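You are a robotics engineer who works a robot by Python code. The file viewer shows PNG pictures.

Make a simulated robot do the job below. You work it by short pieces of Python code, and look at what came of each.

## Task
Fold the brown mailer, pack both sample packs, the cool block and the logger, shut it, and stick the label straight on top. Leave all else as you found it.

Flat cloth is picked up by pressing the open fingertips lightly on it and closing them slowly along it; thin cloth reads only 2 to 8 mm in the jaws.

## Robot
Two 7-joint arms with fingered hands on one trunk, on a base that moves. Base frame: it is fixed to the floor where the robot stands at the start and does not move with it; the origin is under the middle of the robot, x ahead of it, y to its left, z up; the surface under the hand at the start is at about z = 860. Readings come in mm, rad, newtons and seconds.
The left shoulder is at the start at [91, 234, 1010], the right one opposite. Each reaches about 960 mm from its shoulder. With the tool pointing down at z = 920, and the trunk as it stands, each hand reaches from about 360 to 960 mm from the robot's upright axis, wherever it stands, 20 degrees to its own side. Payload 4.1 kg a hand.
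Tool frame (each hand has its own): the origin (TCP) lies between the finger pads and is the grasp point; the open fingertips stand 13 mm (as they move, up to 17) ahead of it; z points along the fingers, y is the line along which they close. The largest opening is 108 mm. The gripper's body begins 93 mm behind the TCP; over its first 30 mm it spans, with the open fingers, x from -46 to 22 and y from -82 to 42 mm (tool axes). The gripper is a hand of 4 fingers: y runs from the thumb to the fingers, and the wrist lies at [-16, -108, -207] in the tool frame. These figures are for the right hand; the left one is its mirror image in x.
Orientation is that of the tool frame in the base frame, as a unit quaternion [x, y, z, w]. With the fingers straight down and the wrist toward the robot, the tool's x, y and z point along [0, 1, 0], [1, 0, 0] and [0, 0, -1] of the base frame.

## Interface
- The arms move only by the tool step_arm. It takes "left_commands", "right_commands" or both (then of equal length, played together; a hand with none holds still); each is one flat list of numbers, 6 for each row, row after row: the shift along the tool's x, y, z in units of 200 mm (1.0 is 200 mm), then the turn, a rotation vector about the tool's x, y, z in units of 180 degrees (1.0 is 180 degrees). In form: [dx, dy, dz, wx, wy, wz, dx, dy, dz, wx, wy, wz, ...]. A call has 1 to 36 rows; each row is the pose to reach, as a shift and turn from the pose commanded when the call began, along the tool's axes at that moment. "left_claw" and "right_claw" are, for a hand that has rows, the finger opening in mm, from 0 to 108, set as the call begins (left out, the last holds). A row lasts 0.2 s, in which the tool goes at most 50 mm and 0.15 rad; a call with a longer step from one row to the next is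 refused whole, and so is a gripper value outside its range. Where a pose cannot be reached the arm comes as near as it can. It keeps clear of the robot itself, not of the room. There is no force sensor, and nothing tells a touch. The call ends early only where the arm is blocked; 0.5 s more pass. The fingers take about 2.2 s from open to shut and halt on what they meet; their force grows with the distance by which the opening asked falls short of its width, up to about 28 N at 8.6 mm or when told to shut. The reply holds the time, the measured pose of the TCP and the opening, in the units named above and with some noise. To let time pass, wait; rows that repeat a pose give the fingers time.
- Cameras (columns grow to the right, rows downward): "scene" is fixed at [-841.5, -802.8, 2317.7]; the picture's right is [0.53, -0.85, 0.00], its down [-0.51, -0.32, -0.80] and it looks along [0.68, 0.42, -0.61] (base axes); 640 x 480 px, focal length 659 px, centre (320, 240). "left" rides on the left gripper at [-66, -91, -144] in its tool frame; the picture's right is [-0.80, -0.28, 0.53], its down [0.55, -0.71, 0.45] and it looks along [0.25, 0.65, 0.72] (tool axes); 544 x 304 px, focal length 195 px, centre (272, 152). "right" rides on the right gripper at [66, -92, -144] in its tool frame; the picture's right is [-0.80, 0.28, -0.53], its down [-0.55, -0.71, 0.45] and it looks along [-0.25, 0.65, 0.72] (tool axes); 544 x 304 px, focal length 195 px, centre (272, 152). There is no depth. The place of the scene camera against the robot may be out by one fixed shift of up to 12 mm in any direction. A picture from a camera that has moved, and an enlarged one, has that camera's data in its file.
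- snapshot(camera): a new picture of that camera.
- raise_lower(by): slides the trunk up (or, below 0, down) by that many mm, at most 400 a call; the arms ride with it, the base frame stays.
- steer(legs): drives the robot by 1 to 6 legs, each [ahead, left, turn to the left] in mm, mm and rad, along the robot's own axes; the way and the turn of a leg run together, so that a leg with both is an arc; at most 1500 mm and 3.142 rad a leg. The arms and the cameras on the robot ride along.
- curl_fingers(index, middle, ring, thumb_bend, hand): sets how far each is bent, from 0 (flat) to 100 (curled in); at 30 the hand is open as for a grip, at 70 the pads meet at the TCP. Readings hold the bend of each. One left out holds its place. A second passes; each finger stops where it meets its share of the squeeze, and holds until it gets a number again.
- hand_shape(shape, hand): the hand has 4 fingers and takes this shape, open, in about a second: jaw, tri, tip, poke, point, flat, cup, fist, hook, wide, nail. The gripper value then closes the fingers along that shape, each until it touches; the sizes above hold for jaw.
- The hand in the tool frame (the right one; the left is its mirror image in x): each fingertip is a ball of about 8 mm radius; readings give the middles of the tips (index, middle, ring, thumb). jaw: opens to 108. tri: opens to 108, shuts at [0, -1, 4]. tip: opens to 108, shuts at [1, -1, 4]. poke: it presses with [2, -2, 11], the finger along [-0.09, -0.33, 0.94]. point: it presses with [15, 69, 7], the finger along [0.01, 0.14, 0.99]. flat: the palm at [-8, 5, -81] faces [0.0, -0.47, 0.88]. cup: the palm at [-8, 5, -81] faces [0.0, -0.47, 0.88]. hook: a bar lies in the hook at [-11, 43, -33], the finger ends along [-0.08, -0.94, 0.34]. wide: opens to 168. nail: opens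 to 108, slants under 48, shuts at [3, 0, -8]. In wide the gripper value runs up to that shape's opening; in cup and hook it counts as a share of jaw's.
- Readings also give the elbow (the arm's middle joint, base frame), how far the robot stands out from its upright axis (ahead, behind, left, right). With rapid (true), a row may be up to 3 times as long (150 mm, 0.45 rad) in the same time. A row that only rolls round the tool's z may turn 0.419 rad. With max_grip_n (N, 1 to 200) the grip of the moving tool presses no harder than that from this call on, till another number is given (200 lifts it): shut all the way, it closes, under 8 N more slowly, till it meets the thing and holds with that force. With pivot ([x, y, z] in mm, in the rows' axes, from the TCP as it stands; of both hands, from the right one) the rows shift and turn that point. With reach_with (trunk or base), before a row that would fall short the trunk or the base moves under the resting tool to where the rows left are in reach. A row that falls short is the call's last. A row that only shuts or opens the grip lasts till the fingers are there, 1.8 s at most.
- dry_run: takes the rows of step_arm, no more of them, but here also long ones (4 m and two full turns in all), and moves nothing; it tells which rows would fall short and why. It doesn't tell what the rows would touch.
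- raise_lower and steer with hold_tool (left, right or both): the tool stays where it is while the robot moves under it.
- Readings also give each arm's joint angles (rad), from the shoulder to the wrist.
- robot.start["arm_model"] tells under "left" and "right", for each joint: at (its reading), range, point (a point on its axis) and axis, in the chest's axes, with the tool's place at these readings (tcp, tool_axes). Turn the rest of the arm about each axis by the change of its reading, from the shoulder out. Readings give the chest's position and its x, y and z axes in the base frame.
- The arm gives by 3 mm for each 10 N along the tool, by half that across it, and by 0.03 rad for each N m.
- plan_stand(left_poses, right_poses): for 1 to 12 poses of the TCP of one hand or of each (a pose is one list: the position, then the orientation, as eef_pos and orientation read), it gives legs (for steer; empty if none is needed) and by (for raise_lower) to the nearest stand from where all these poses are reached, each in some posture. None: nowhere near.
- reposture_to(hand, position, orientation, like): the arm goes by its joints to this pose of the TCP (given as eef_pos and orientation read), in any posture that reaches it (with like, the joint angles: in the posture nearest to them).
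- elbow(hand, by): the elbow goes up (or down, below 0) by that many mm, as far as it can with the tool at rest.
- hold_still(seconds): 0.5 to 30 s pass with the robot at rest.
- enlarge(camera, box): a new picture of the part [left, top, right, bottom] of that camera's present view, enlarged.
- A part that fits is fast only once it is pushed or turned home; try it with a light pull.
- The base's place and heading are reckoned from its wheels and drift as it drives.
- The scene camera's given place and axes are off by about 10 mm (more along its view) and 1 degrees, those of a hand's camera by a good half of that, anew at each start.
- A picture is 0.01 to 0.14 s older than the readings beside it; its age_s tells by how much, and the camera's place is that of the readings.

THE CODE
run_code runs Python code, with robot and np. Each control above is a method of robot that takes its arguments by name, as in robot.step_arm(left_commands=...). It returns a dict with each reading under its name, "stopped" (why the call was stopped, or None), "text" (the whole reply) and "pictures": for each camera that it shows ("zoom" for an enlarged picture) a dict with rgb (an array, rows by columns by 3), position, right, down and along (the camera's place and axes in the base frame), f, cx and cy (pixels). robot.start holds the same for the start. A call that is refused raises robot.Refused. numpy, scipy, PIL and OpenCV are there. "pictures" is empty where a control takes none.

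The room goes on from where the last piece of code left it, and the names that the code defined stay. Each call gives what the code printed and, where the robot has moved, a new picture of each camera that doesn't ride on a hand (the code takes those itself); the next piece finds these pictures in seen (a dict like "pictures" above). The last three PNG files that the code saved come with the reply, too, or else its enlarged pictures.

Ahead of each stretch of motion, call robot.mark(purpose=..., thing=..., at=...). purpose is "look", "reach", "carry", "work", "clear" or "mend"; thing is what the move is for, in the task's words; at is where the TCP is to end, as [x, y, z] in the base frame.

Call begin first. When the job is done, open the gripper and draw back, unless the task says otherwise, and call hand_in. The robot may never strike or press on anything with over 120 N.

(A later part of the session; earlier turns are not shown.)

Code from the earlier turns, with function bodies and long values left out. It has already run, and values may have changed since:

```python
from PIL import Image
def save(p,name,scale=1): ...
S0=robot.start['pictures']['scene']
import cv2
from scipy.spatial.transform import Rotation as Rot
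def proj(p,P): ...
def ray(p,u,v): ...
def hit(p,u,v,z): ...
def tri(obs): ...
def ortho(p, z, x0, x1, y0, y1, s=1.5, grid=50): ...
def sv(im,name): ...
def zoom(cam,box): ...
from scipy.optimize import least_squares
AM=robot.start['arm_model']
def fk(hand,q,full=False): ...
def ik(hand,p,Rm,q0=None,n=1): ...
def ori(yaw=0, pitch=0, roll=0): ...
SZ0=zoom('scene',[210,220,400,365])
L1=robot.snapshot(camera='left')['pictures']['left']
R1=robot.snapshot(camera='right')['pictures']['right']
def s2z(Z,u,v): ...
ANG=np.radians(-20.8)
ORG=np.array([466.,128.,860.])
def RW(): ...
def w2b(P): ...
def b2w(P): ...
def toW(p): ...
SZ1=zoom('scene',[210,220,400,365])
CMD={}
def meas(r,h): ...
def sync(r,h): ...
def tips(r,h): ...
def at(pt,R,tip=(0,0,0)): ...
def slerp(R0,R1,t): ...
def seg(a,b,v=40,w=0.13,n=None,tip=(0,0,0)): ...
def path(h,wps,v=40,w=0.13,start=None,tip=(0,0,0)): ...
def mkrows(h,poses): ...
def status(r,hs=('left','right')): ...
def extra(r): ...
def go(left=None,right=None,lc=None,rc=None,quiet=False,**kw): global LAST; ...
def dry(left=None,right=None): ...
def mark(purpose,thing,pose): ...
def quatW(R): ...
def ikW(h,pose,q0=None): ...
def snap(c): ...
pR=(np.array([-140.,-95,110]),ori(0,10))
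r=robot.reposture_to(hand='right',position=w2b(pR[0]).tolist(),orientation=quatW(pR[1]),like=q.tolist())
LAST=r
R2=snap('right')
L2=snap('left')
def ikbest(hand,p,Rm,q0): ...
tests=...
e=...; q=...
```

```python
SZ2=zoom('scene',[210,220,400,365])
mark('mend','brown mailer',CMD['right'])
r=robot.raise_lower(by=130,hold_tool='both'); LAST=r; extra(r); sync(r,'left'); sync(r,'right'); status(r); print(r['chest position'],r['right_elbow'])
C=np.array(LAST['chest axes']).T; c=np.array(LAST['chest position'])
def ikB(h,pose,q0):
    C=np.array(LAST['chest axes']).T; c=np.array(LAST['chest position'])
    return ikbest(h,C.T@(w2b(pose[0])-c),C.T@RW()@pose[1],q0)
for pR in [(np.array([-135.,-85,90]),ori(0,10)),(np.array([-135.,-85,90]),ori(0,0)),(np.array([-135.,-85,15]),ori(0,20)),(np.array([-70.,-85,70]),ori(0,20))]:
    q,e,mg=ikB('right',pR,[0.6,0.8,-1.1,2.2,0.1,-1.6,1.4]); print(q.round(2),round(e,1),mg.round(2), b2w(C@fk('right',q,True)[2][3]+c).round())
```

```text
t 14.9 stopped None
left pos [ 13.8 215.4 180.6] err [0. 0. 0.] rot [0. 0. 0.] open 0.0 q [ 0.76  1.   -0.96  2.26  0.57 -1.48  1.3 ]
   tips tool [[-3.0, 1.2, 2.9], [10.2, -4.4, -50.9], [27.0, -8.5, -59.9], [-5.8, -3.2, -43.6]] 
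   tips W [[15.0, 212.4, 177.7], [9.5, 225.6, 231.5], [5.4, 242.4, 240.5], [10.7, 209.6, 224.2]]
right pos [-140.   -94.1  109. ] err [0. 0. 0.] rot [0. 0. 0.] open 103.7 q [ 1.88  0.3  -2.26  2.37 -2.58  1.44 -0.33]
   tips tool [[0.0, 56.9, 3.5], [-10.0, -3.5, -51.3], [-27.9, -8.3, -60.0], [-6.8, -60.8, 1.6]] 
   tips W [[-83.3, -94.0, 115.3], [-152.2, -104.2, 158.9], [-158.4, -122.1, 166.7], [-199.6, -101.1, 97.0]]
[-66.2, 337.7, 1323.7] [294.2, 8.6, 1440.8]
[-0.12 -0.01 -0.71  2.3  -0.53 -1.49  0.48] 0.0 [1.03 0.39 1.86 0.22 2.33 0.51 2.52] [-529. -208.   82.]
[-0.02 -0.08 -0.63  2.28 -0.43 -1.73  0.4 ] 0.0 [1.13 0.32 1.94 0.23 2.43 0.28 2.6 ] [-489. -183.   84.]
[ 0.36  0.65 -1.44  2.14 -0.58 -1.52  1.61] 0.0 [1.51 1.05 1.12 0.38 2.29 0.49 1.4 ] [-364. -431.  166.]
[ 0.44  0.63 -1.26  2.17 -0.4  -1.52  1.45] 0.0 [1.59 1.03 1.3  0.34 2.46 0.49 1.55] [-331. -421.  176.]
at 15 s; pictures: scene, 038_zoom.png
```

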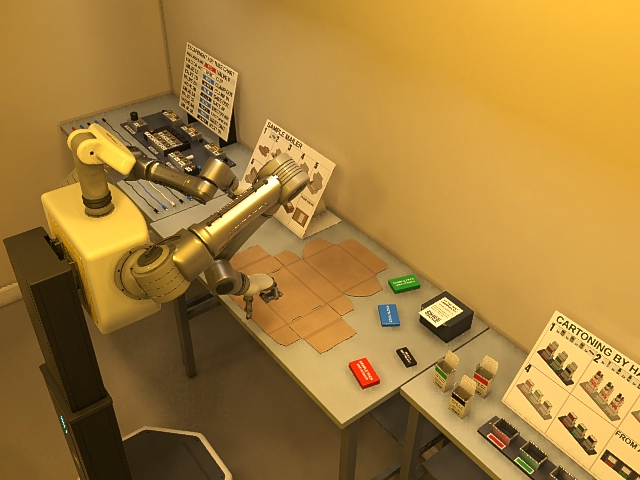

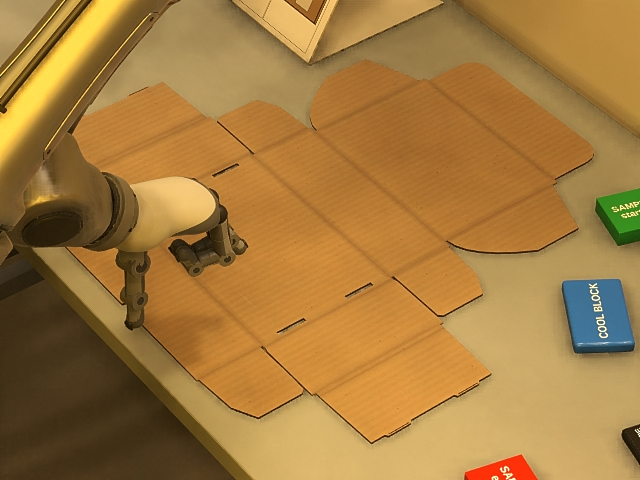

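```python
pR=(np.array([-135.,-85,90]),ori(0,12))
q,e=ikW('right',pR,q0=[0.5,0.7,-1.3,2.25,-0.3,-1.6,1.5]); print(q.round(2),e)
q0=np.array(LAST['right_joint angles'])
for t in np.linspace(0,1,7):
    P,R_,pts=fk('right',q0+(q-q0)*t,True); print(b2w(C@P+c).round(),b2w(C@pts[3]+c).round())
if e<3:
    mark('mend','brown mailer',pR)
    try:
        r=robot.reposture_to(hand='right',position=w2b(pR[0]).tolist(),orientation=quatW(pR[1]),like=q.tolist()); LAST=r
        extra(r); sync(r,'right'); status(r)
    except robot.Refused as ex: print('refused',ex)
```

```text
[ 0.47  0.64 -1.34  2.38 -0.28 -1.75  1.47] 0.0007500178962994278
[-141.  -93.  111.] [-115. -169.  579.]
[-358.  -47.   63.] [-100. -215.  498.]
[-489.   61.  164.] [-107. -261.  417.]
[-441.  158.  297.] [-135. -306.  341.]
[-274.  168.  331.] [-182. -350.  274.]
[-136.   73.  235.] [-246. -389.  220.]
[-135.  -85.   90.] [-322. -424.  184.]
t 20.3 stopped None
left pos [ 13.9 213.4 180.1] err [ 0.1 -2.1 -0.5] rot [0. 0. 0.] open 0.0 q [ 0.77  1.   -0.95  2.26  0.58 -1.48  1.3 ]
   tips tool [[-3.0, 1.2, 2.9], [10.2, -4.4, -50.9], [27.0, -8.5, -59.9], [-5.8, -3.2, -43.6]] 
   tips W [[15.1, 210.4, 177.2], [9.6, 223.5, 231.0], [5.5, 240.3, 240.0], [10.8, 207.5, 223.7]]
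right pos [-133.   -85.5   88.9] err [0. 0. 0.] rot [0. 0. 0.] open 103.6 q [ 0.42  0.61 -1.3   2.37 -0.3  -1.74  1.41]
   tips tool [[0.0, 56.9, 3.5], [-10.0, -3.5, -51.3], [-27.9, -8.3, -60.0], [-6.8, -60.8, 1.6]] 
   tips W [[-76.6, -85.6, 97.3], [-147.1, -95.6, 138.3], [-153.6, -113.5, 145.8], [-192.2, -92.2, 74.7]]
at 20 s; pictures: scene
```

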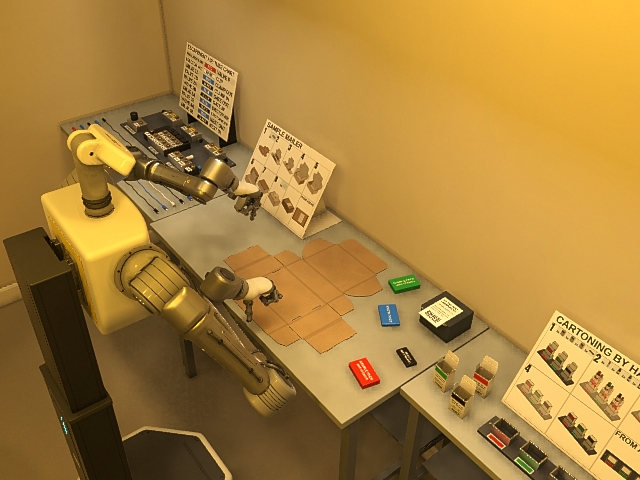

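```python
R3=snap('right')
PK=np.array([-3.0,1.2,2.9])
pL=at([5,45,40],ori(-75,0),PK)
pR=(np.array([-145.,-80,55]),ori(0,12))
mark('reach','brown mailer',pL)
Lp=path('left',[pL],v=30); 
r=go(left=Lp,right=seg(CMD['right'],pR,n=len(Lp)),rc=36)
L3=snap('left'); R4=snap('right')
save(L3,'a.png',2); save(zoom('right',[190,130,350,290]),'b.png',2)
pp=proj(toW(S0),tips(r,'right')[3]); save(zoom('scene',[pp[0]-40,pp[1]-55,pp[0]+60,pp[1]+20]),'c.png',1.6)
```

```text
>> left joints allow a turn about the tool's z of: [3.142, -2.094]
>> right joints allow a turn about the tool's z of: [1.047, -2.269]
t 23.0 stopped None
left pos [ 7.9 44.2 43.3] err [ 0.3 -2.7  0.4] rot [-0.2 -0.1  0.1] open 0.0 q [ 0.98  0.76 -1.32  1.84  1.16 -0.73 -0.05]
   tips tool [[-3.0, 1.2, 2.9], [10.2, -4.4, -50.9], [27.0, -8.5, -59.9], [-5.7, -3.5, -43.7]] 
   tips W [[5.3, 42.2, 40.4], [16.6, 51.3, 94.2], [31.7, 59.6, 103.2], [1.5, 46.3, 87.0]]
right pos [-146.9  -79.3   56.2] err [-1.9  0.7  1.2] rot [ 0.1 -0.  -0.1] open 35.9 q [ 0.37  0.6  -1.34  2.31 -0.38 -1.68  1.44]
   tips tool [[2.7, 25.1, -8.2], [-10.0, -3.5, -51.3], [-27.9, -8.3, -60.0], [-1.2, -25.1, -8.8]] 
   tips W [[-124.1, -76.7, 69.5], [-161.0, -89.4, 105.6], [-167.6, -107.3, 113.1], [-173.3, -80.5, 59.6]]
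at 23 s; pictures: scene, a.png, b.png, c.png
```

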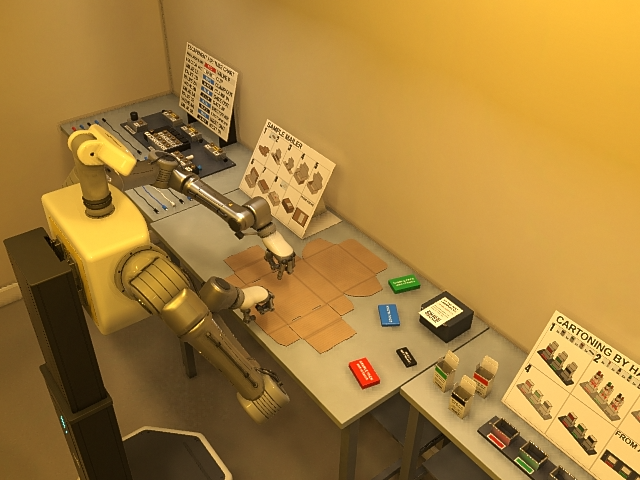

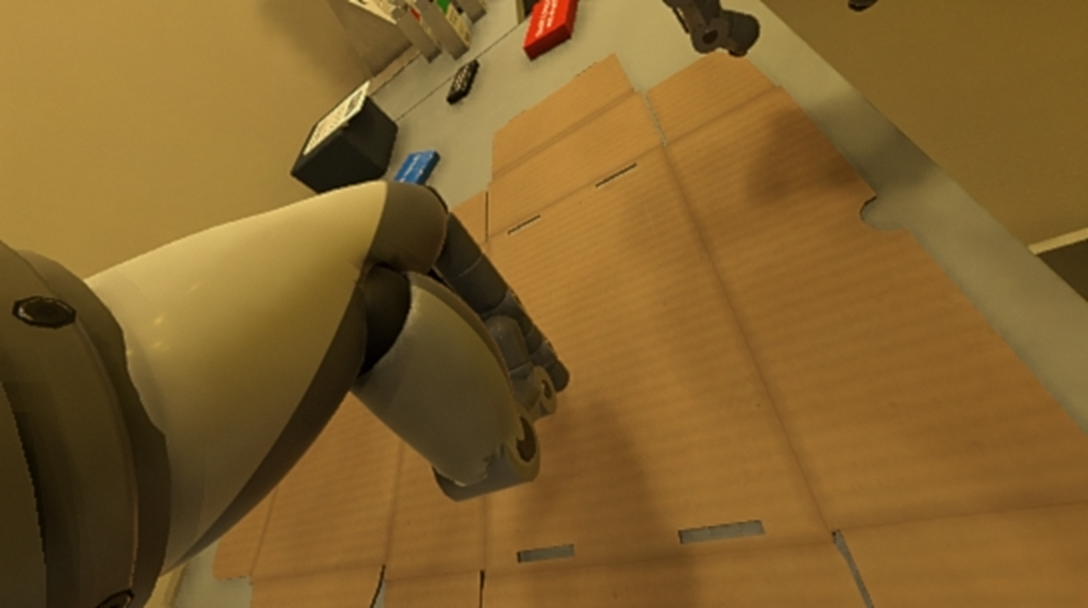

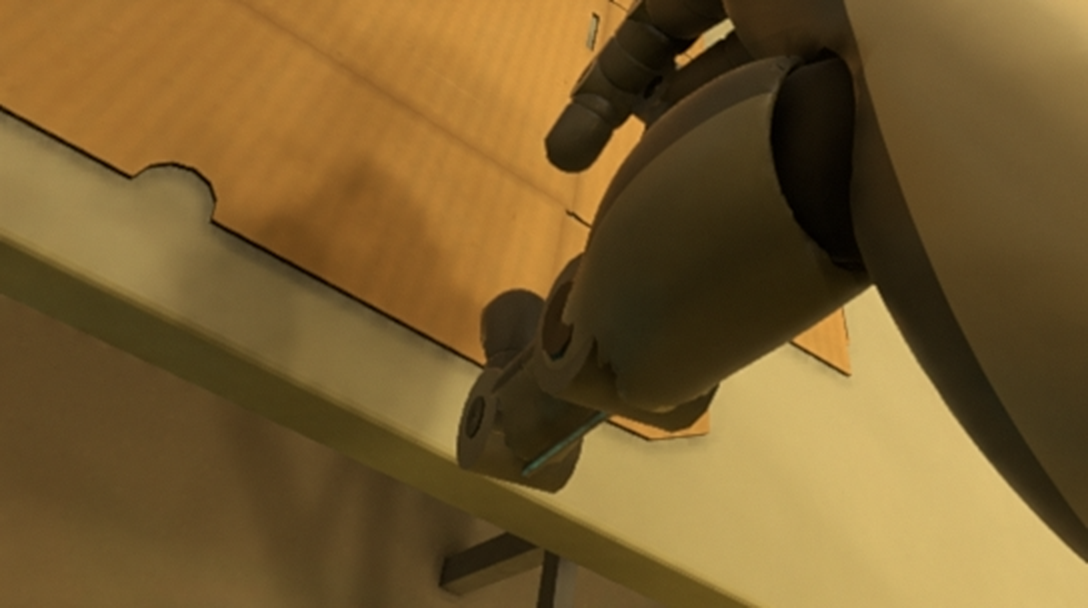

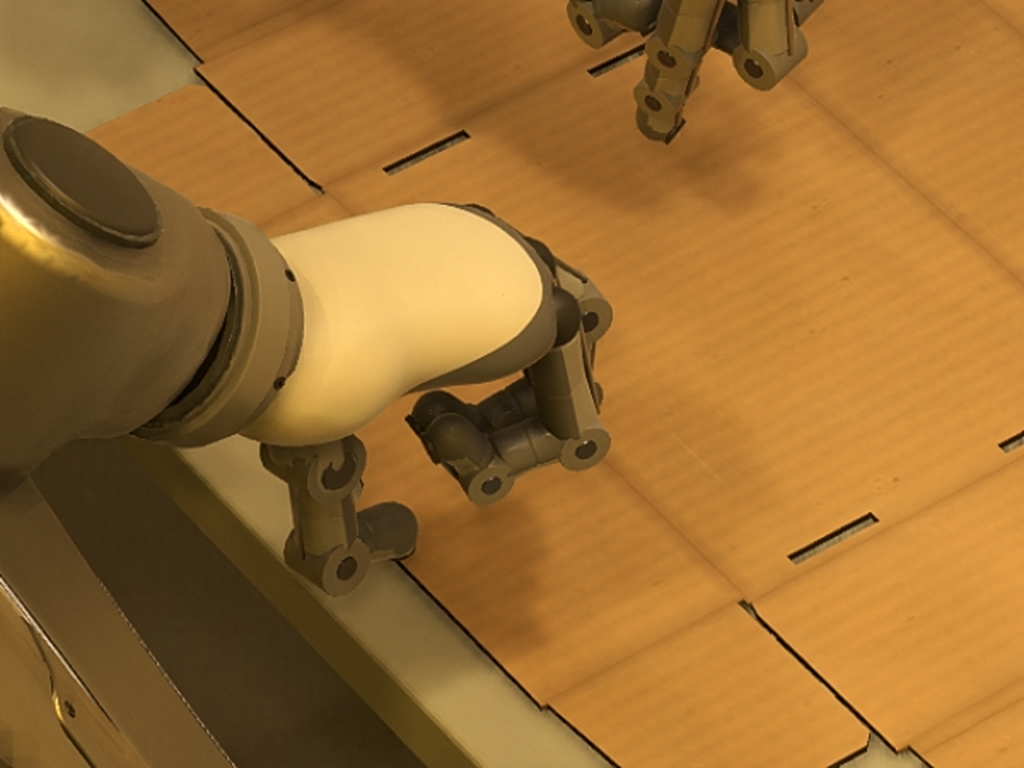

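```python
# feature list in scene-ortho coordinates (z=2), read from the ortho picture
F={'sBL':(46.5,134),'sBR':(46.5,-94.5),'sFR':(-35,-94.5),'sFL':(-35,134),'iRB':(76,-259.5),'iRF':(-65.5,-260),'iLB':(77,299),'iLF':(-66,298.5),
'stL':(84,218),'stR':(83,-179),'stRF':(-72,-180),'dR':(277,-156.5),'dL':(278,197.5),'cL':(158,129.5),'cR':(157.5,-90.5),'eR':(138,-172),'eL':(141,212),'notch':(-138,19),'bBL':(84,139),'bBR':(84,-99),'bFR':(-72,-100),'tL':(307,128),'tR':(306,-88),'eFR':(-130,-173)}
def feat(im):
    im=im.astype(np.float32)+4
    b=(im[...,0]-im[...,2])/im.sum(-1); g=(im[...,0]-im[...,1])/(im[...,0]+im[...,1])
    return cv2.GaussianBlur(g,(0,0),2.0)
views={'L1':('left',L1),'L2':('left',L2),'L3':('left',L3),'R1':('right',R1),'R2':('right',R2),'R3':('right',R3),'R4':('right',R4)}
s=3
def patch(p,c,h): return ortho(p,2,c[0]-h,c[0]+h,c[1]-h,c[1]+h,s,0)
rows=[];OBS=[]
for vn,(h,p) in views.items():
    pw=toW(p); tiles=[]
    for k,c in F.items():
        T=patch(toW(SZ2 if k not in('sFL','iLF','notch') else (SZ1 if k!='notch' else SZ0)),c,15)
        g=((c[0]-6)*0.982,(c[1]-20)*0.968+2)
        I=patch(pw,g,25)
        if (I.sum(-1)==0).mean()>0.25: continue
        def ff(im):
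            a=feat(im); l=cv2.GaussianBlur(np.log(im.astype(np.float32).sum(-1)+30),(0,0),2.0)
            return np.dstack([a*6,l*0.5])
        m=cv2.matchTemplate(ff(I),ff(T),cv2.TM_CCOEFF_NORMED); _,mx,_,loc=cv2.minMaxLoc(m)
        u=g[0]+10-loc[1]/s; v=g[1]+10-loc[0]/s
        if mx>0.75 and 0<loc[0]<60 and 0<loc[1]<60:
            OBS.append((vn,k,proj(pw,[u,v,2]))); tiles.append(f'{k}({u-g[0]:.1f},{v-g[1]:.1f},{mx:.2f})')
    print(vn,' '.join(tiles))
save(zoom('left',[315,0,405,50]),'a.png',2)
```

```text
L1 iLB(-2.3,-1.0,0.99) stL(-1.3,-0.7,0.98) dR(5.0,4.7,0.90) dL(0.7,0.0,0.99) cL(-0.3,-0.3,0.93) eR(6.7,3.7,0.89) eL(-0.7,-1.0,1.00) tL(0.3,2.0,0.98) tR(3.7,5.3,0.92)
L2 iLB(-2.3,-0.3,0.99) stL(-1.3,0.3,0.98) dR(4.3,5.7,0.90) dL(0.0,1.0,0.98) cL(-0.3,-0.3,0.92) eR(6.3,5.3,0.88) eL(-1.0,0.0,0.99) tL(0.3,2.7,0.98) tR(3.3,6.0,0.92)
L3 iRB(2.0,-3.0,0.87) iRF(2.3,-2.0,0.85) stR(0.7,-1.0,0.84) stRF(1.0,-2.7,0.87) cL(-1.3,-0.7,0.86) notch(-2.7,-3.0,0.82) tL(4.3,-0.7,0.99)
R1 iRB(1.7,3.7,0.90) iRF(1.7,2.7,0.88) stR(0.0,3.7,0.85) stRF(0.7,1.7,0.90) dR(2.7,6.3,0.90) cL(-3.0,3.7,0.92) eR(2.0,4.7,0.90) tR(1.3,6.3,0.91) eFR(0.7,1.3,0.84)
R2 iLB(-6.0,-3.0,0.95) stL(-6.3,0.0,0.97) dR(-5.7,7.7,0.85) dL(-4.7,1.7,0.96) cL(-7.0,3.7,0.76) eL(-5.0,0.0,0.98) notch(-3.0,0.0,0.82) tL(-7.3,2.3,0.96) tR(-6.7,8.0,0.89)
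R3 iRF(-2.0,8.0,0.86) stL(-5.7,1.0,0.96) dR(-4.3,8.3,0.85) dL(-4.0,2.7,0.95) eL(-5.0,1.3,0.98) notch(-3.0,1.3,0.81) tL(-6.7,3.3,0.96) tR(-7.0,8.0,0.88)
R4 stL(-9.0,1.0,0.96) eL(-7.7,1.0,0.97) notch(-5.7,1.3,0.84)
at 23 s; pictures: a.png
```

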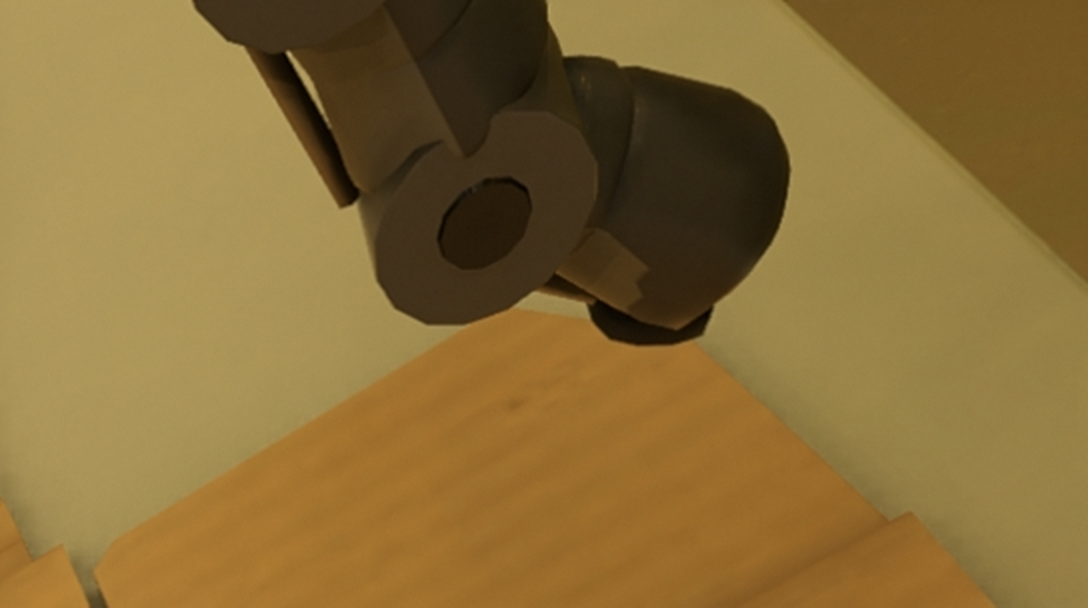

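```python
man=[('L3','sBL',272.5,276.5),('L3','sFL',360.5,266),('L3','sBR',262,112),('L3','sFR',308,87.5),('L1','sBL',380.5,178.5),('L1','sFL',423,228.5),('R1','sBL',17,31),('R1','sBR',161,120),('R1','sFR',126.5,152.5),('R2','sBL',156.5,76.5),('R2','sFL',119.5,96.5),('R2','sBR',263.5,149),('R2','sFR',253,179)]
OB=[o for o in OBS if not(o[0]=='R3' and o[1]=='iRF')]+[(a,b,np.array([u,v])) for a,b,u,v in man]
def corr(p,e):
    M=np.array([p['right'],p['down'],p['along']],float).T
    U_,_,Vt=np.linalg.svd(M); M=U_@Vt
    M2=M@Rot.from_rotvec(np.radians(e[3:6])).as_matrix()
    q=dict(p); q['position']=np.asarray(p['position'])+M@e[:3]; q['right'],q['down'],q['along']=M2.T
    return q
SW=toW(S0); Fpx={k:proj(SW,[c[0],c[1],2]) for k,c in F.items()}
# fingertips seen by the scene camera (zoom c of the last step) and by the left camera
tR=tips(LAST,'right'); tL=tips(LAST,'left')
Zs=zoom('scene',[pp[0]-40,pp[1]-55,pp[0]+60,pp[1]+20]); Zl=zoom('left',[315,0,405,50]); Zr=zoom('right',[190,130,350,290])
TIP=[('scene',toW(Zs),tL[0],np.array([659,121])/1.6),('scene',toW(Zs),tR[3],np.array([394,529])/1.6),('left',toW(Zl),tR[0],np.array([690,185])/2),('right',toW(Zr),tR[0],np.array([574,143])/2),('right',toW(Zr),tR[3],np.array([513,319])/2),('left',toW(L3),tL[0],np.array([556,377])/2)]
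vn_list=list(views)
def res(x):
    E={'left':x[0:6],'right':x[6:12],'scene':x[12:18]}; z=x[18]
    sc=corr(SW,E['scene']); P={k:hit(sc,*Fpx[k],z) for k in F}; o=[]
    cams={vn:corr(corr(toW(views[vn][1]),E[views[vn][0]]),x[19+6*i:25+6*i]) for i,vn in enumerate(vn_list)}
    for vn,k,uv in OB: o+=list((proj(cams[vn],P[k])-uv)/0.7)
    for c_,p,X,uv in TIP:
        q=corr(p,E[c_]); oo,d=ray(q,*uv); o+=list(np.cross(X-oo,d)/1.2)
    o+=list(x[0:3]/4)+list(x[3:6]/0.45)+list(x[6:9]/4)+list(x[9:12]/0.45)+list(x[12:15]/14)+list(x[15:18]/1)+[(z-2)/6]
    o+=list(x[19:]/np.tile([.5,.5,.5,.08,.08,.08],len(vn_list)))
    return np.array(o)
sol=least_squares(res,np.zeros(19+6*len(vn_list)),loss='soft_l1')
x=sol.x; print(x[:19].round(2)); rr=res(x); print('rms',np.sqrt((rr[:2*len(OB)]**2).mean())*0.7, rr[2*len(OB):2*len(OB)+18].round(1))
print('sd',np.sqrt(np.diag(np.linalg.inv(sol.jac.T@sol.jac)))[:19].round(2))
ERR={'left':x[0:6],'right':x[6:12],'scene':x[12:18]}; ZB=x[18]
def cal(p,c): return corr(toW(p),ERR[c])
sc=cal(S0,'scene')
for k in F: print(k,hit(sc,*Fpx[k],ZB).round(1))
sv(ortho(cal(SZ2,'scene'),ZB,-200,400,-320,320,2),'a.png')
```

```text
[ -4.46   4.26  -0.98   0.27   0.44  -0.47   5.83  -1.48  -1.61  -0.02
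   0.11  -0.47  -7.3  -16.64   6.31  -0.73   0.27  -1.11   1.69]
rms 0.5473623321127676 [ 0.1  0.7  0.8  0.2 -0.2 -0.1 -1.8  0.7 -0.4 -0.7  0.2 -1.   1.5  0.3
  1.   1.3  0.8  0.3]
sd [1.06 1.28 1.09 0.2  0.19 0.16 1.2  1.12 1.46 0.21 0.18 0.16 5.65 4.92
 7.29 0.12 0.16 0.15 1.03]
sBL [ 38.7 111.9   1.7]
sBR [  43.6 -110.2    1.7]
sFR [ -37.7 -111.3    1.7]
sFL [-42.3 110.7   1.7]
iRB [  76.6 -271.2    1.7]
iRF [ -64.8 -273.5    1.7]
iLB [ 65.5 271.9   1.7]
iLF [-76.2 269.3   1.7]
stL [ 74.2 193.8   1.7]
stR [  81.8 -192.3    1.7]
stRF [ -72.9 -195.3    1.7]
dR [ 275.2 -167.7    1.7]
dL [267.5 176.8   1.7]
cL [149.7 109.1   1.7]
cR [ 154.2 -104.9    1.7]
eR [ 136.6 -184.7    1.7]
eL [130.9 188.8   1.7]
notch [-142.4   -2.3    1.7]
bBL [ 75.9 117.3   1.7]
bBR [  81.1 -114.1    1.7]
bFR [ -74.5 -117.2    1.7]
tL [298.1 109.8   1.7]
tR [ 302.5 -100.4    1.7]
eFR [-130.9 -189.2    1.7]
at 23 s; pictures: a.png
```

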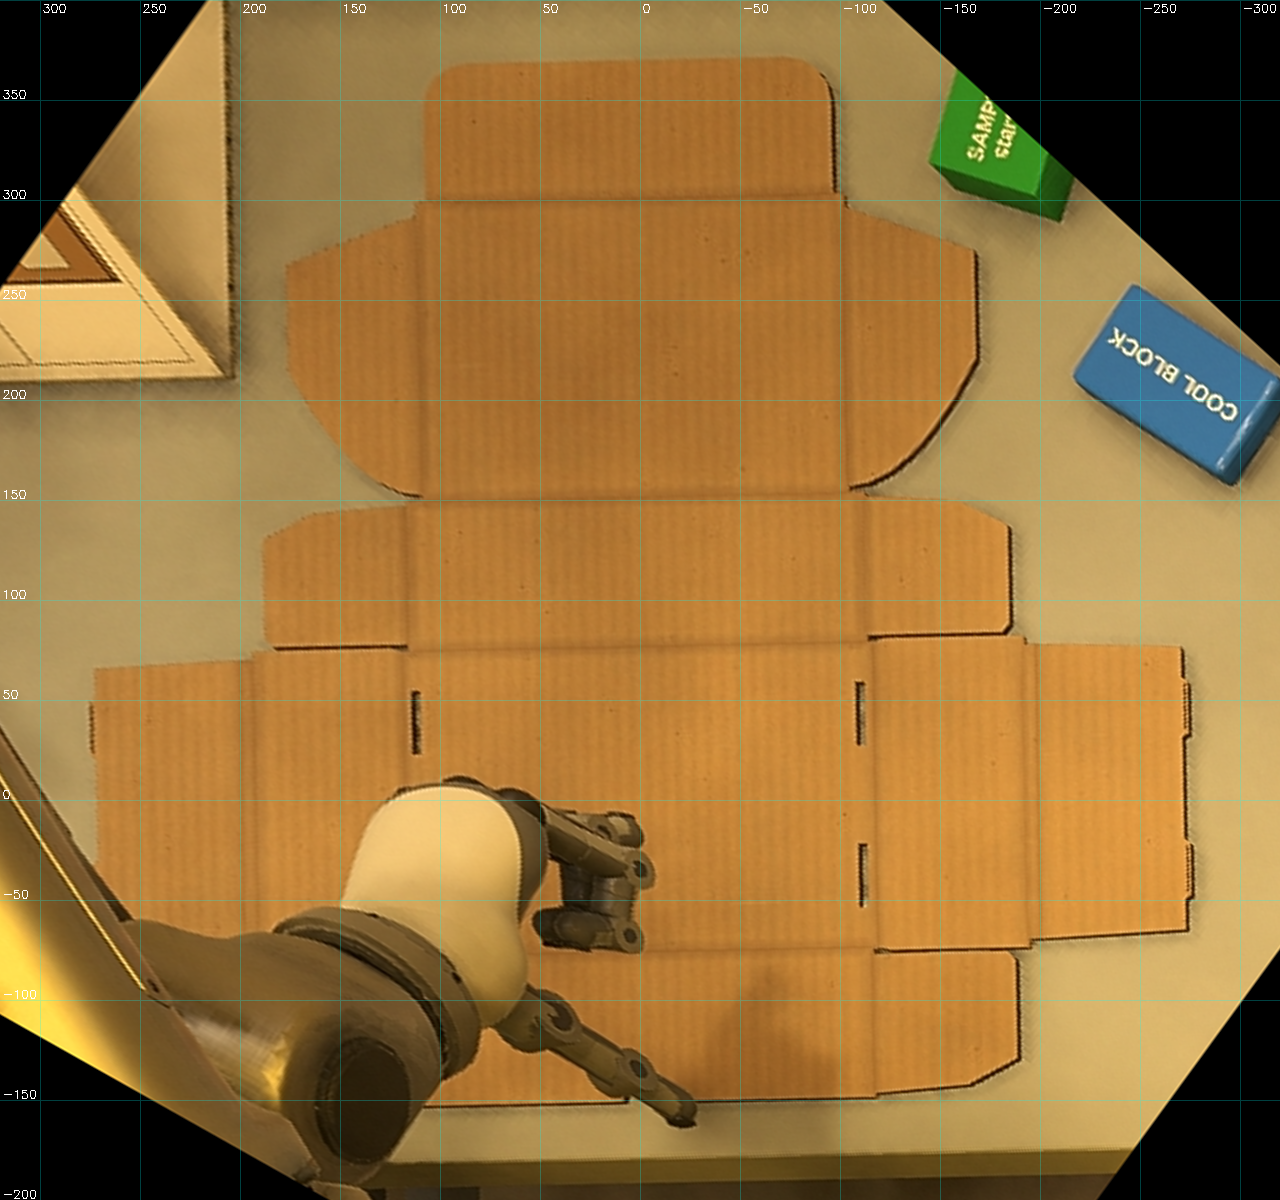

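```python
def rebase(du,dv,dang):
    global ORG,ANG
    old={h:(w2b(CMD[h][0]),RW()@CMD[h][1]) for h in CMD}
    ORG=w2b([du,dv,0]); ANG=ANG+np.radians(dang)
    for h in CMD: CMD[h]=(b2w(old[h][0]),RW().T@old[h][1])
rebase(0.5,0.3,1.1)
def toolhit(p,u,v,h,xplane,r=None):
    P,R=meas(r or LAST,h); o,d=ray(p,u,v); o=R.T@(o-P); d=R.T@d
    return o+d*(xplane-o[0])/d[0]
Zs_=cal(Zs,'scene');Zl_=cal(Zl,'left');Zr_=cal(Zr,'right')
print('thumb IP scene',toolhit(Zs_,346/1.6,568/1.6,'right',-12),'MCP',toolhit(Zs_,338/1.6,468/1.6,'right',-13))
print('thumb IP right',toolhit(Zr_,476/2,413/2,'right',8),'MCP',toolhit(Zr_,556/2,318/2,'right',8))
print('index DIP',toolhit(Zl_,485/2,222/2,'right',11),'tip',toolhit(Zl_,690/2,185/2,'right',2.7),'nail',[toolhit(Zl_,u/2,v/2,'right',2.7).round(1) for u,v in((592,312),(650,343),(708,325))])
# side view of the right hand rectified into its tool y-z plane, from the left camera and the scene
def toolview(p,h,xp,y0=-70,y1=70,z0=-70,z1=20,s=7,r=None):
    P,R=meas(r or LAST,h)
    Y,Z=np.meshgrid(y0+np.arange(int((y1-y0)*s))/s,z0+np.arange(int((z1-z0)*s))/s)
    X=P+np.stack([np.full_like(Y,xp),Y,Z],-1)@R.T
    uv=proj(p,X).astype(np.float32); im=cv2.remap(p['rgb'],uv[...,0]-.5,uv[...,1]-.5,cv2.INTER_CUBIC)
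    im=np.clip(255*(im/255.)**0.6,0,255).astype(np.uint8)
    for y in range(y0,y1,10): cv2.line(im,(int((y-y0)*s),0),(int((y-y0)*s),im.shape[0]),(0,200,200),1); cv2.putText(im,str(y),(int((y-y0)*s)+2,12),0,.4,(255,255,255))
    for z in range(z0,z1,10): cv2.line(im,(0,int((z-z0)*s)),(im.shape[1],int((z-z0)*s)),(0,200,200),1); cv2.putText(im,str(z),(2,int((z-z0)*s)-2),0,.4,(255,255,255))
    return im
sv(toolview(cal(zoom('left',[320,0,460,70]),'left'),'right',1),'a.png')
sv(toolview(Zs_,'right',-1),'b.png')
```

```text
thumb IP scene [-12.         -46.10655176 -19.91043062] MCP [-13.         -38.38783021 -60.85968459]
thumb IP right [  8.         -50.74132264 -22.8933288 ] MCP [  8.         -36.74300401 -41.76901013]
index DIP [ 11.          42.18626914 -18.19917764] tip [  2.7         25.06629751 -10.88513567] nail [array([ 2.7, 31.8, -4.3]), array([ 2.7, 27.4, -0.2]), array([ 2.7, 23.1,  0.1])]
at 23 s; pictures: a.png, b.png
```

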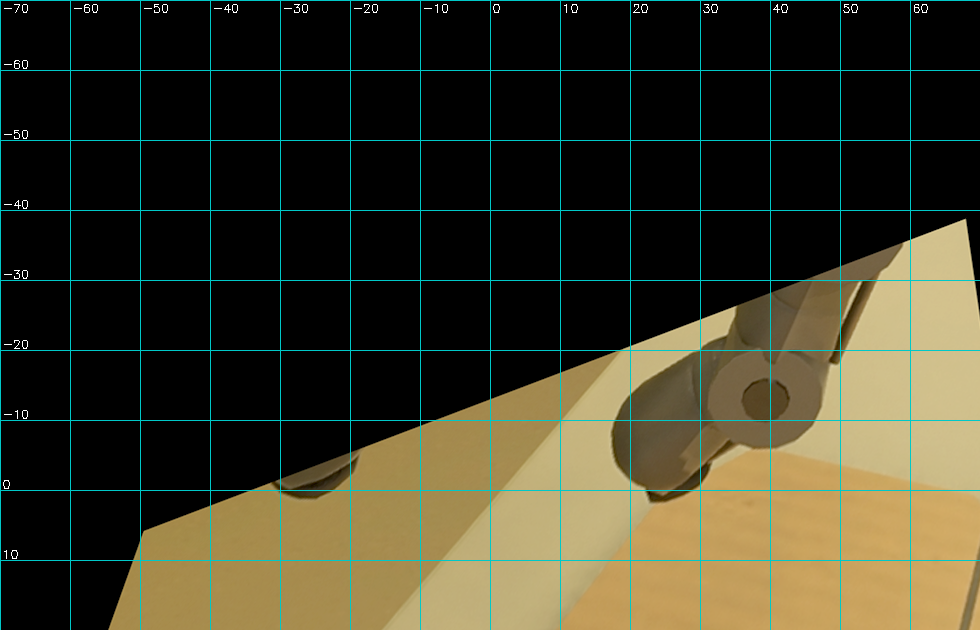

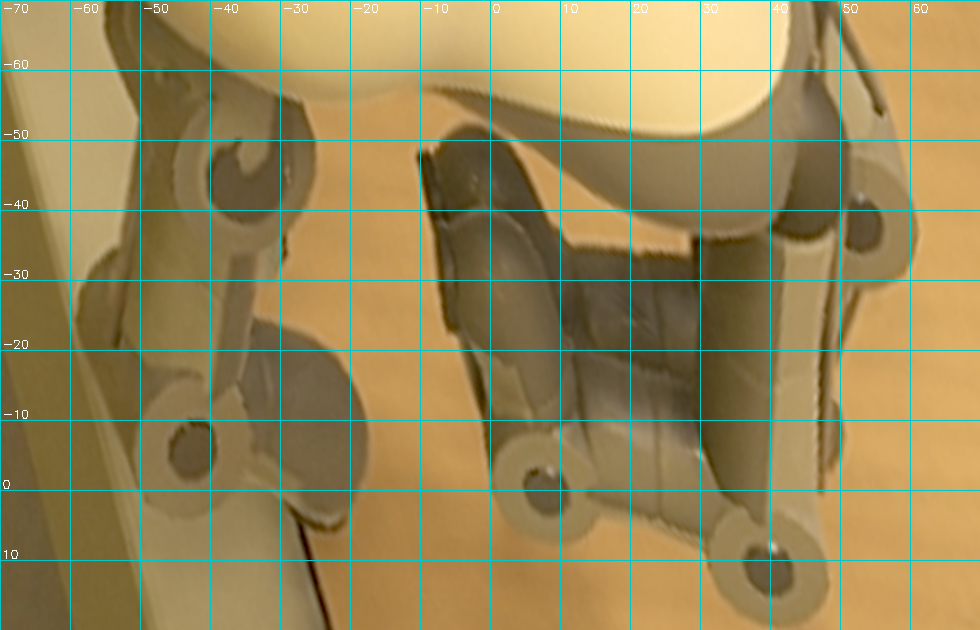

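```python
NT=np.array([-1.2,-23.,0.5])
pL=at([5,40,4.5],ori(-75,0),PK)
pR0=at([-161,-65,12],ori(0,14),NT); pR1=at([-160,-65,-1.5],ori(0,14),NT)
mark('reach','brown mailer',pR1)
r=go(left=path('left',[at([5,40,16],ori(-75,0),PK),pL+(4,)],v=15),right=path('right',[pR0,pR1+(5,)],v=22))
def tippt(h,t,r=None):
    P,R=meas(r or LAST,h); return P+R@t
print(tippt('right',NT))
def zoomat(cam,P,w,name=None,scale=1.6):
    p=cal(S0 if cam=='scene' else snap(cam),cam); u,v=proj(p,P)
    W_,H_=(640,480) if cam=='scene' else (544,304); h=w*H_/W_
    l=int(np.clip(u-w/2,0,W_-w)); t=int(np.clip(v-h/2,0,H_-h))
    Z=zoom(cam,[l,t,l+w,t+h])
    if name: save(Z,name,scale)
    return cal(Z,cam)
za=zoomat('left',[-155,-65,5],90,'a.png',2); zb=zoomat('right',[-155,-65,5],90,'b.png',2); zc=zoomat('scene',[-120,-40,20],100,'c.png')
```

```text
>> left joints allow a turn about the tool's z of: [2.967, -2.443]
>> right joints allow a turn about the tool's z of: [1.222, -2.443]
t 25.3 stopped None
left pos [ 6.7 38.  13.6] err [-0.9 -4.   6.2] rot [-0.5 -0.  -0.1] open 0.0 q [ 0.93  0.72 -1.33  1.78  1.12 -0.7  -0.04]
   tips tool [[-3.4, -2.3, 2.9], [10.2, -4.4, -50.9], [27.0, -8.5, -59.9], [-5.7, -3.5, -43.7]] 
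   tips W [[2.8, 39.3, 10.7], [15.4, 45.3, 64.4], [30.6, 53.6, 73.4], [0.3, 40.3, 57.3]]
right pos [-140.2  -61.6    7.4] err [-2.4  2.2  2.9] rot [ 0.  -0.1  0.3] open 35.6 q [ 0.35  0.58 -1.38  2.13 -0.45 -1.53  1.5 ]
   tips tool [[2.7, 25.1, -8.2], [-10.0, -3.5, -51.3], [-27.9, -8.3, -60.0], [-1.2, -25.1, -8.8]] 
   tips W [[-117.9, -58.8, 21.5], [-156.1, -71.7, 56.3], [-162.8, -89.6, 63.6], [-166.7, -62.9, 9.8]]
[-162.40473314  -62.87189437    1.3141585 ]
at 25 s; pictures: scene, a.png, b.png, c.png
```

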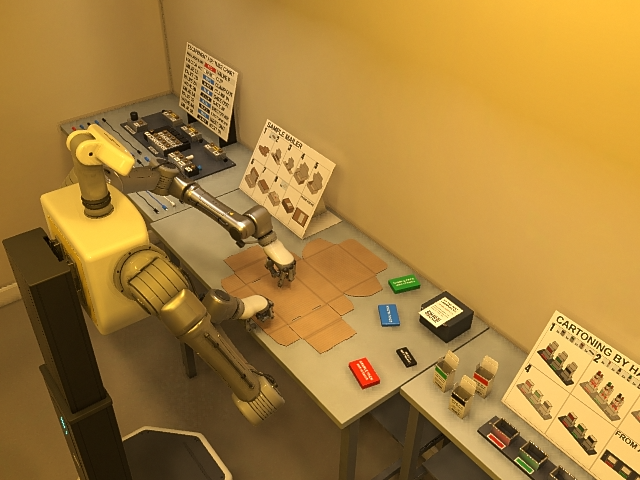

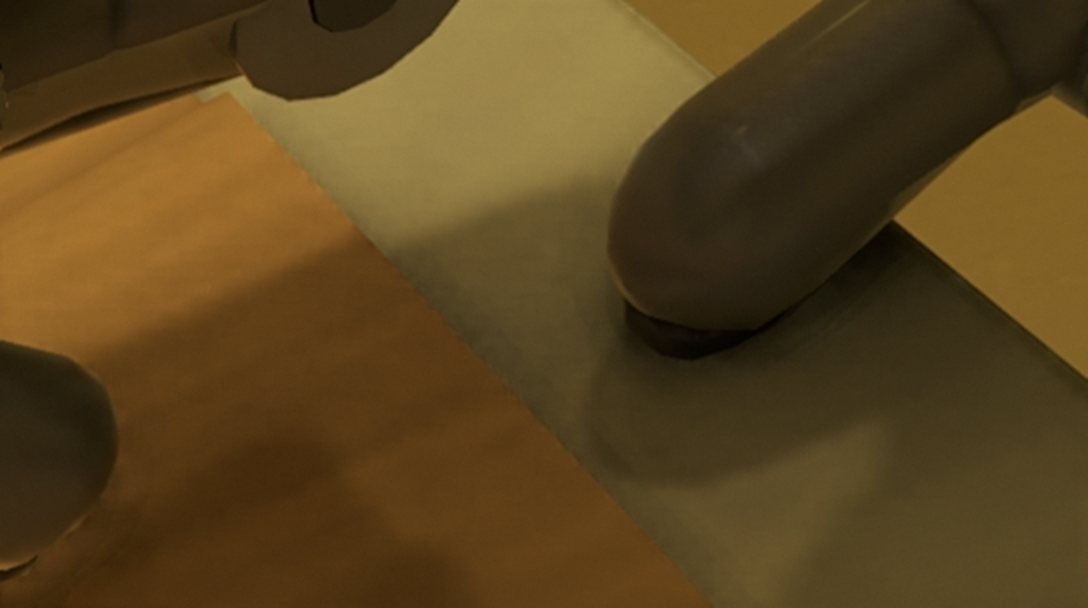

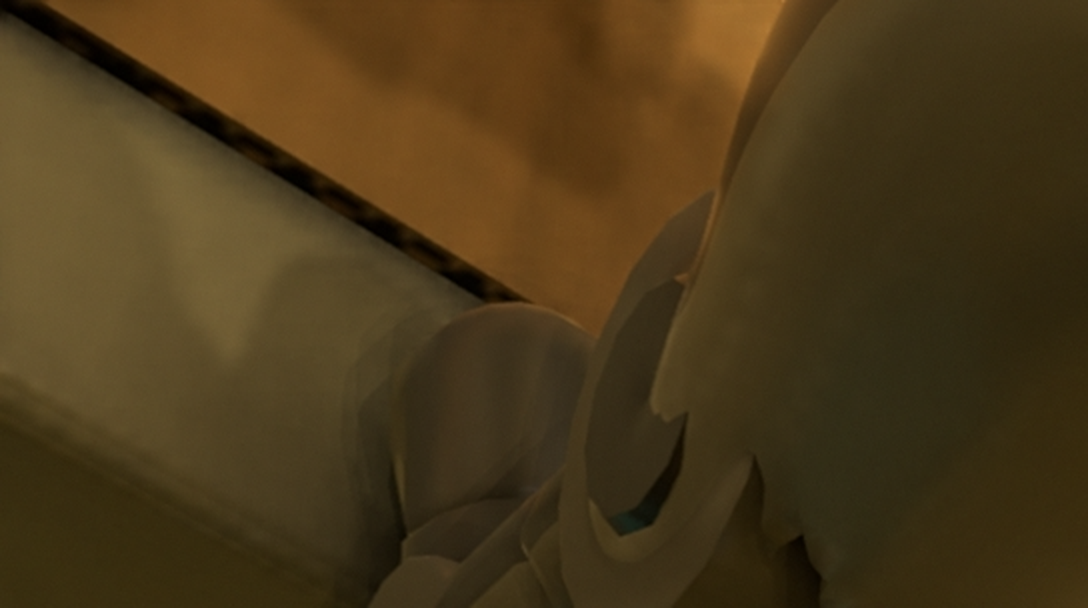

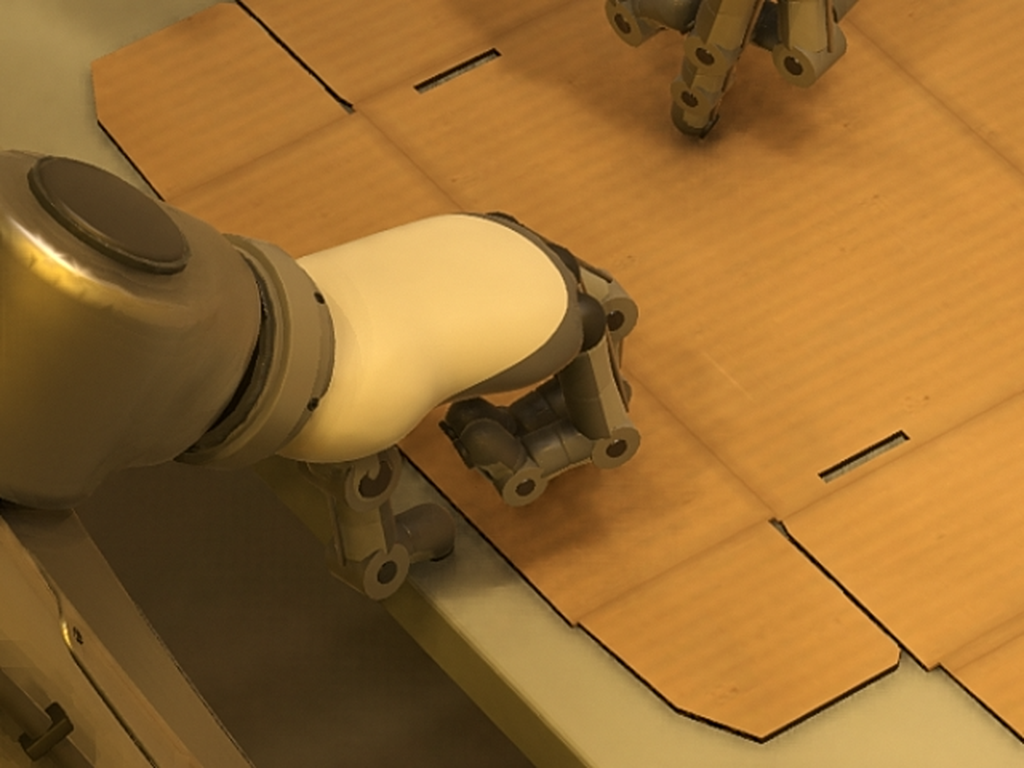

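```python
w1=at([-144.5,-65,-1.5],ori(0,14),NT)
mark('work','brown mailer',w1)
r=go(right=path('right',[w1],v=5)); print(tippt('right',NT))
za=zoomat('left',[-150,-65,5],90,'a.png',2)
w2=at([-143,-65,10],ori(0,14),NT)
r=go(right=path('right',[w2],v=4)); print(tippt('right',NT))
za=zoomat('left',[-150,-65,10],90,'b.png',2); zc=zoomat('scene',[-120,-40,20],100,'c.png')
```

```text
>> right joints allow a turn about the tool's z of: [1.222, -2.443]
t 26.6 stopped None
right pos [-127.2  -62.6    6.4] err [-4.9  1.2  1.9] rot [-0.1  0.3  0.1] open 39.0 q [ 0.38  0.58 -1.37  2.11 -0.41 -1.52  1.51]
   tips tool [[2.7, 25.1, -8.2], [-10.0, -3.5, -51.3], [-27.9, -8.3, -60.0], [-1.1, -30.3, -8.7]] 
   tips W [[-104.8, -59.9, 20.3], [-142.7, -72.6, 55.4], [-149.4, -90.5, 62.8], [-158.7, -63.8, 7.7]]
[-149.42528952  -63.88949094    0.46649235]
>> right joints allow a turn about the tool's z of: [1.222, -2.443]
t 27.7 stopped None
right pos [-122.9  -62.9   17. ] err [-2.1  0.9  1. ] rot [-0.1 -0.   0.2] open 33.3 q [ 0.39  0.58 -1.36  2.13 -0.41 -1.53  1.49]
   tips tool [[2.7, 25.1, -8.2], [-10.0, -3.5, -51.3], [-27.9, -8.3, -60.0], [0.1, -21.4, -9.3]] 
   tips W [[-100.5, -60.1, 31.0], [-138.7, -72.9, 65.9], [-145.4, -90.8, 73.2], [-145.9, -62.9, 20.8]]
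[-145.05183726  -64.17567497   10.9457885 ]
at 28 s; pictures: scene, a.png, b.png, c.png
```

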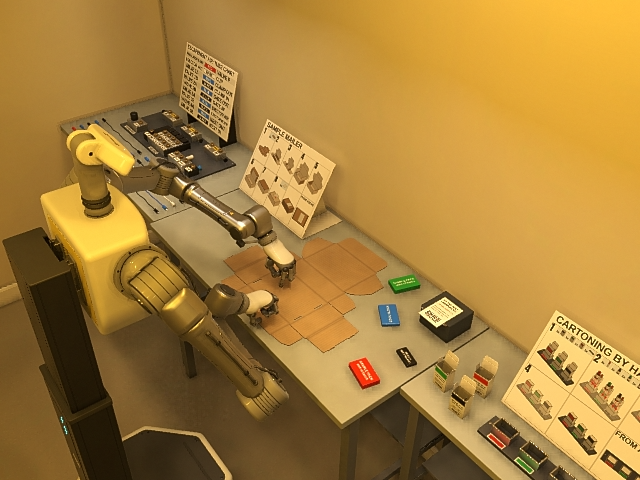

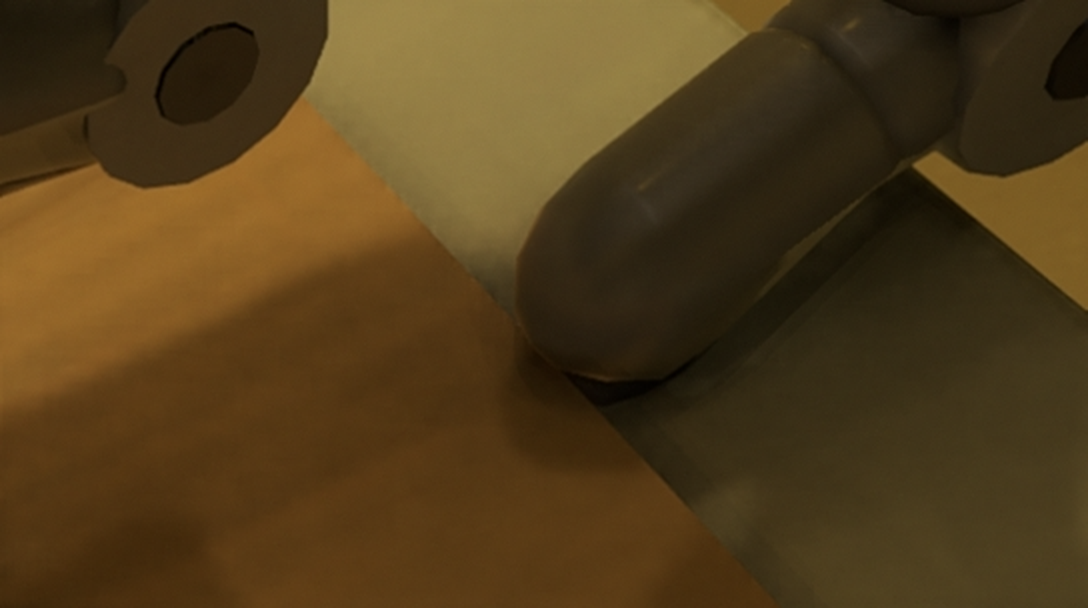

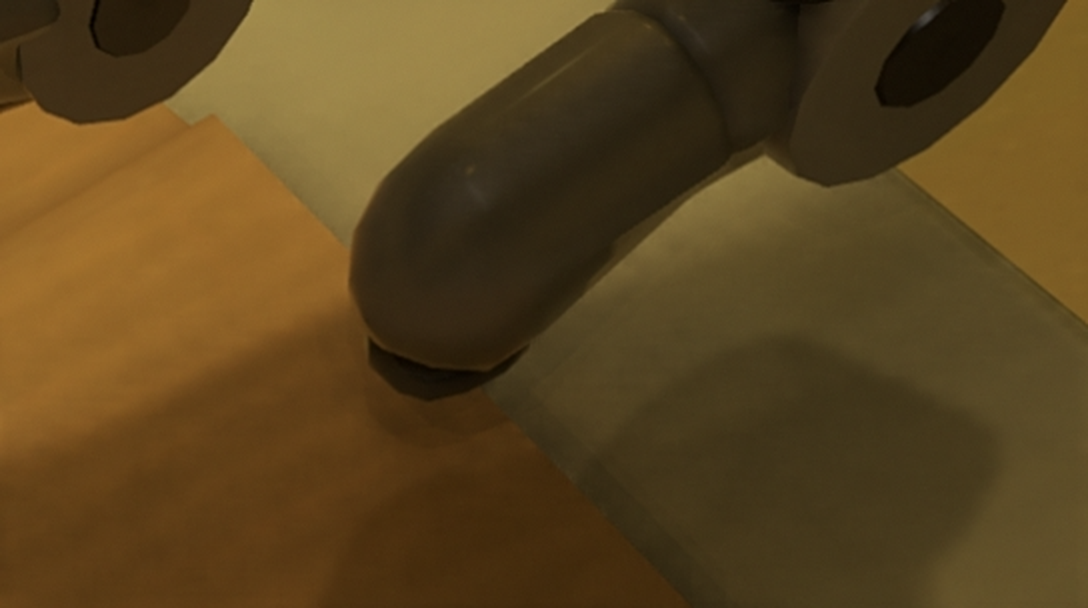

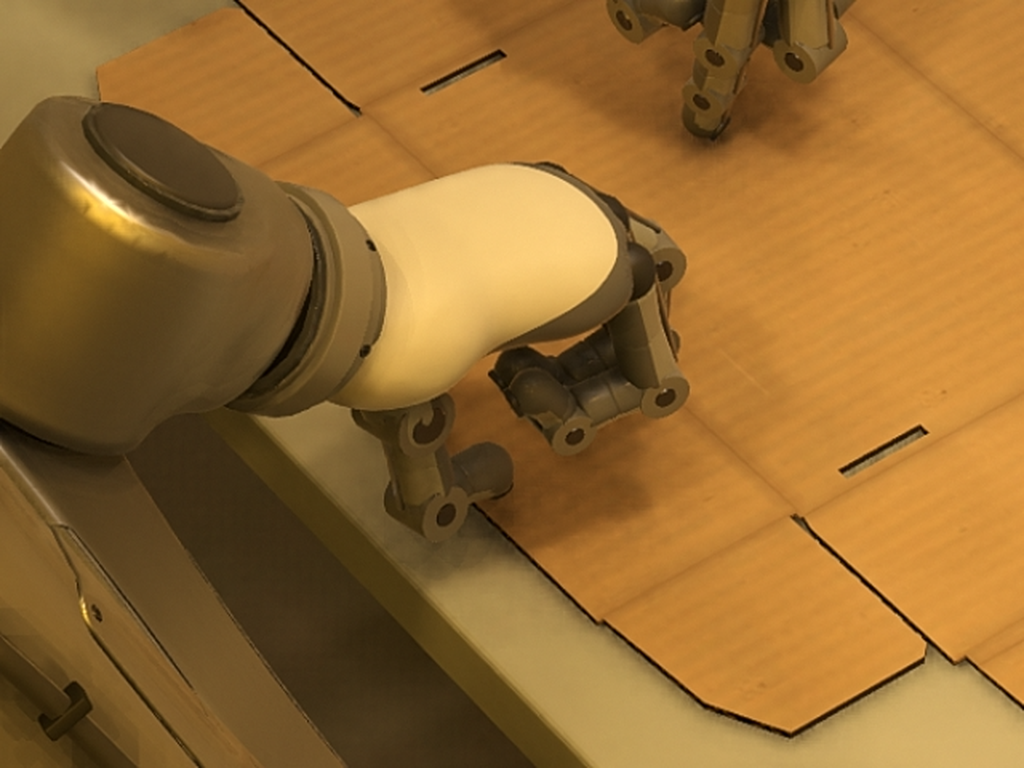

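```python
def bright(p,name,scale,g=0.55):
    im=np.clip(255*(p['rgb']/255.)**g,0,255).astype(np.uint8)
    Image.fromarray(im).resize((int(im.shape[1]*scale),int(im.shape[0]*scale)),Image.BICUBIC).save(name)
T=tips(LAST,'right')
za=zoomat('left',T[3],60); bright(za,'a.png',2); print(proj(za,T[3])*2,za['f']*2/np.linalg.norm(T[3]-za['position']))
zb=zoomat('left',T[0],60); bright(zb,'b.png',2); print(proj(zb,T[0])*2,zb['f']*2/np.linalg.norm(T[0]-zb['position']))
P,R=meas(LAST,'right'); print('cam in tool',R.T@(za['position']-P))
zc=zoomat('right',[-150,-25,2],60); bright(zc,'c.png',2); print(zc['position'])
```

```text
[560.96385896 325.88384888] 14.991773266758045
[546.89279206 310.56296532] 16.208525939379648
cam in tool [ 176.981884     81.01917794 -126.36147154]
[-2.45163496e+02 -1.19386206e-01  1.40082168e+02]
at 28 s; pictures: a.png, b.png, c.png
```

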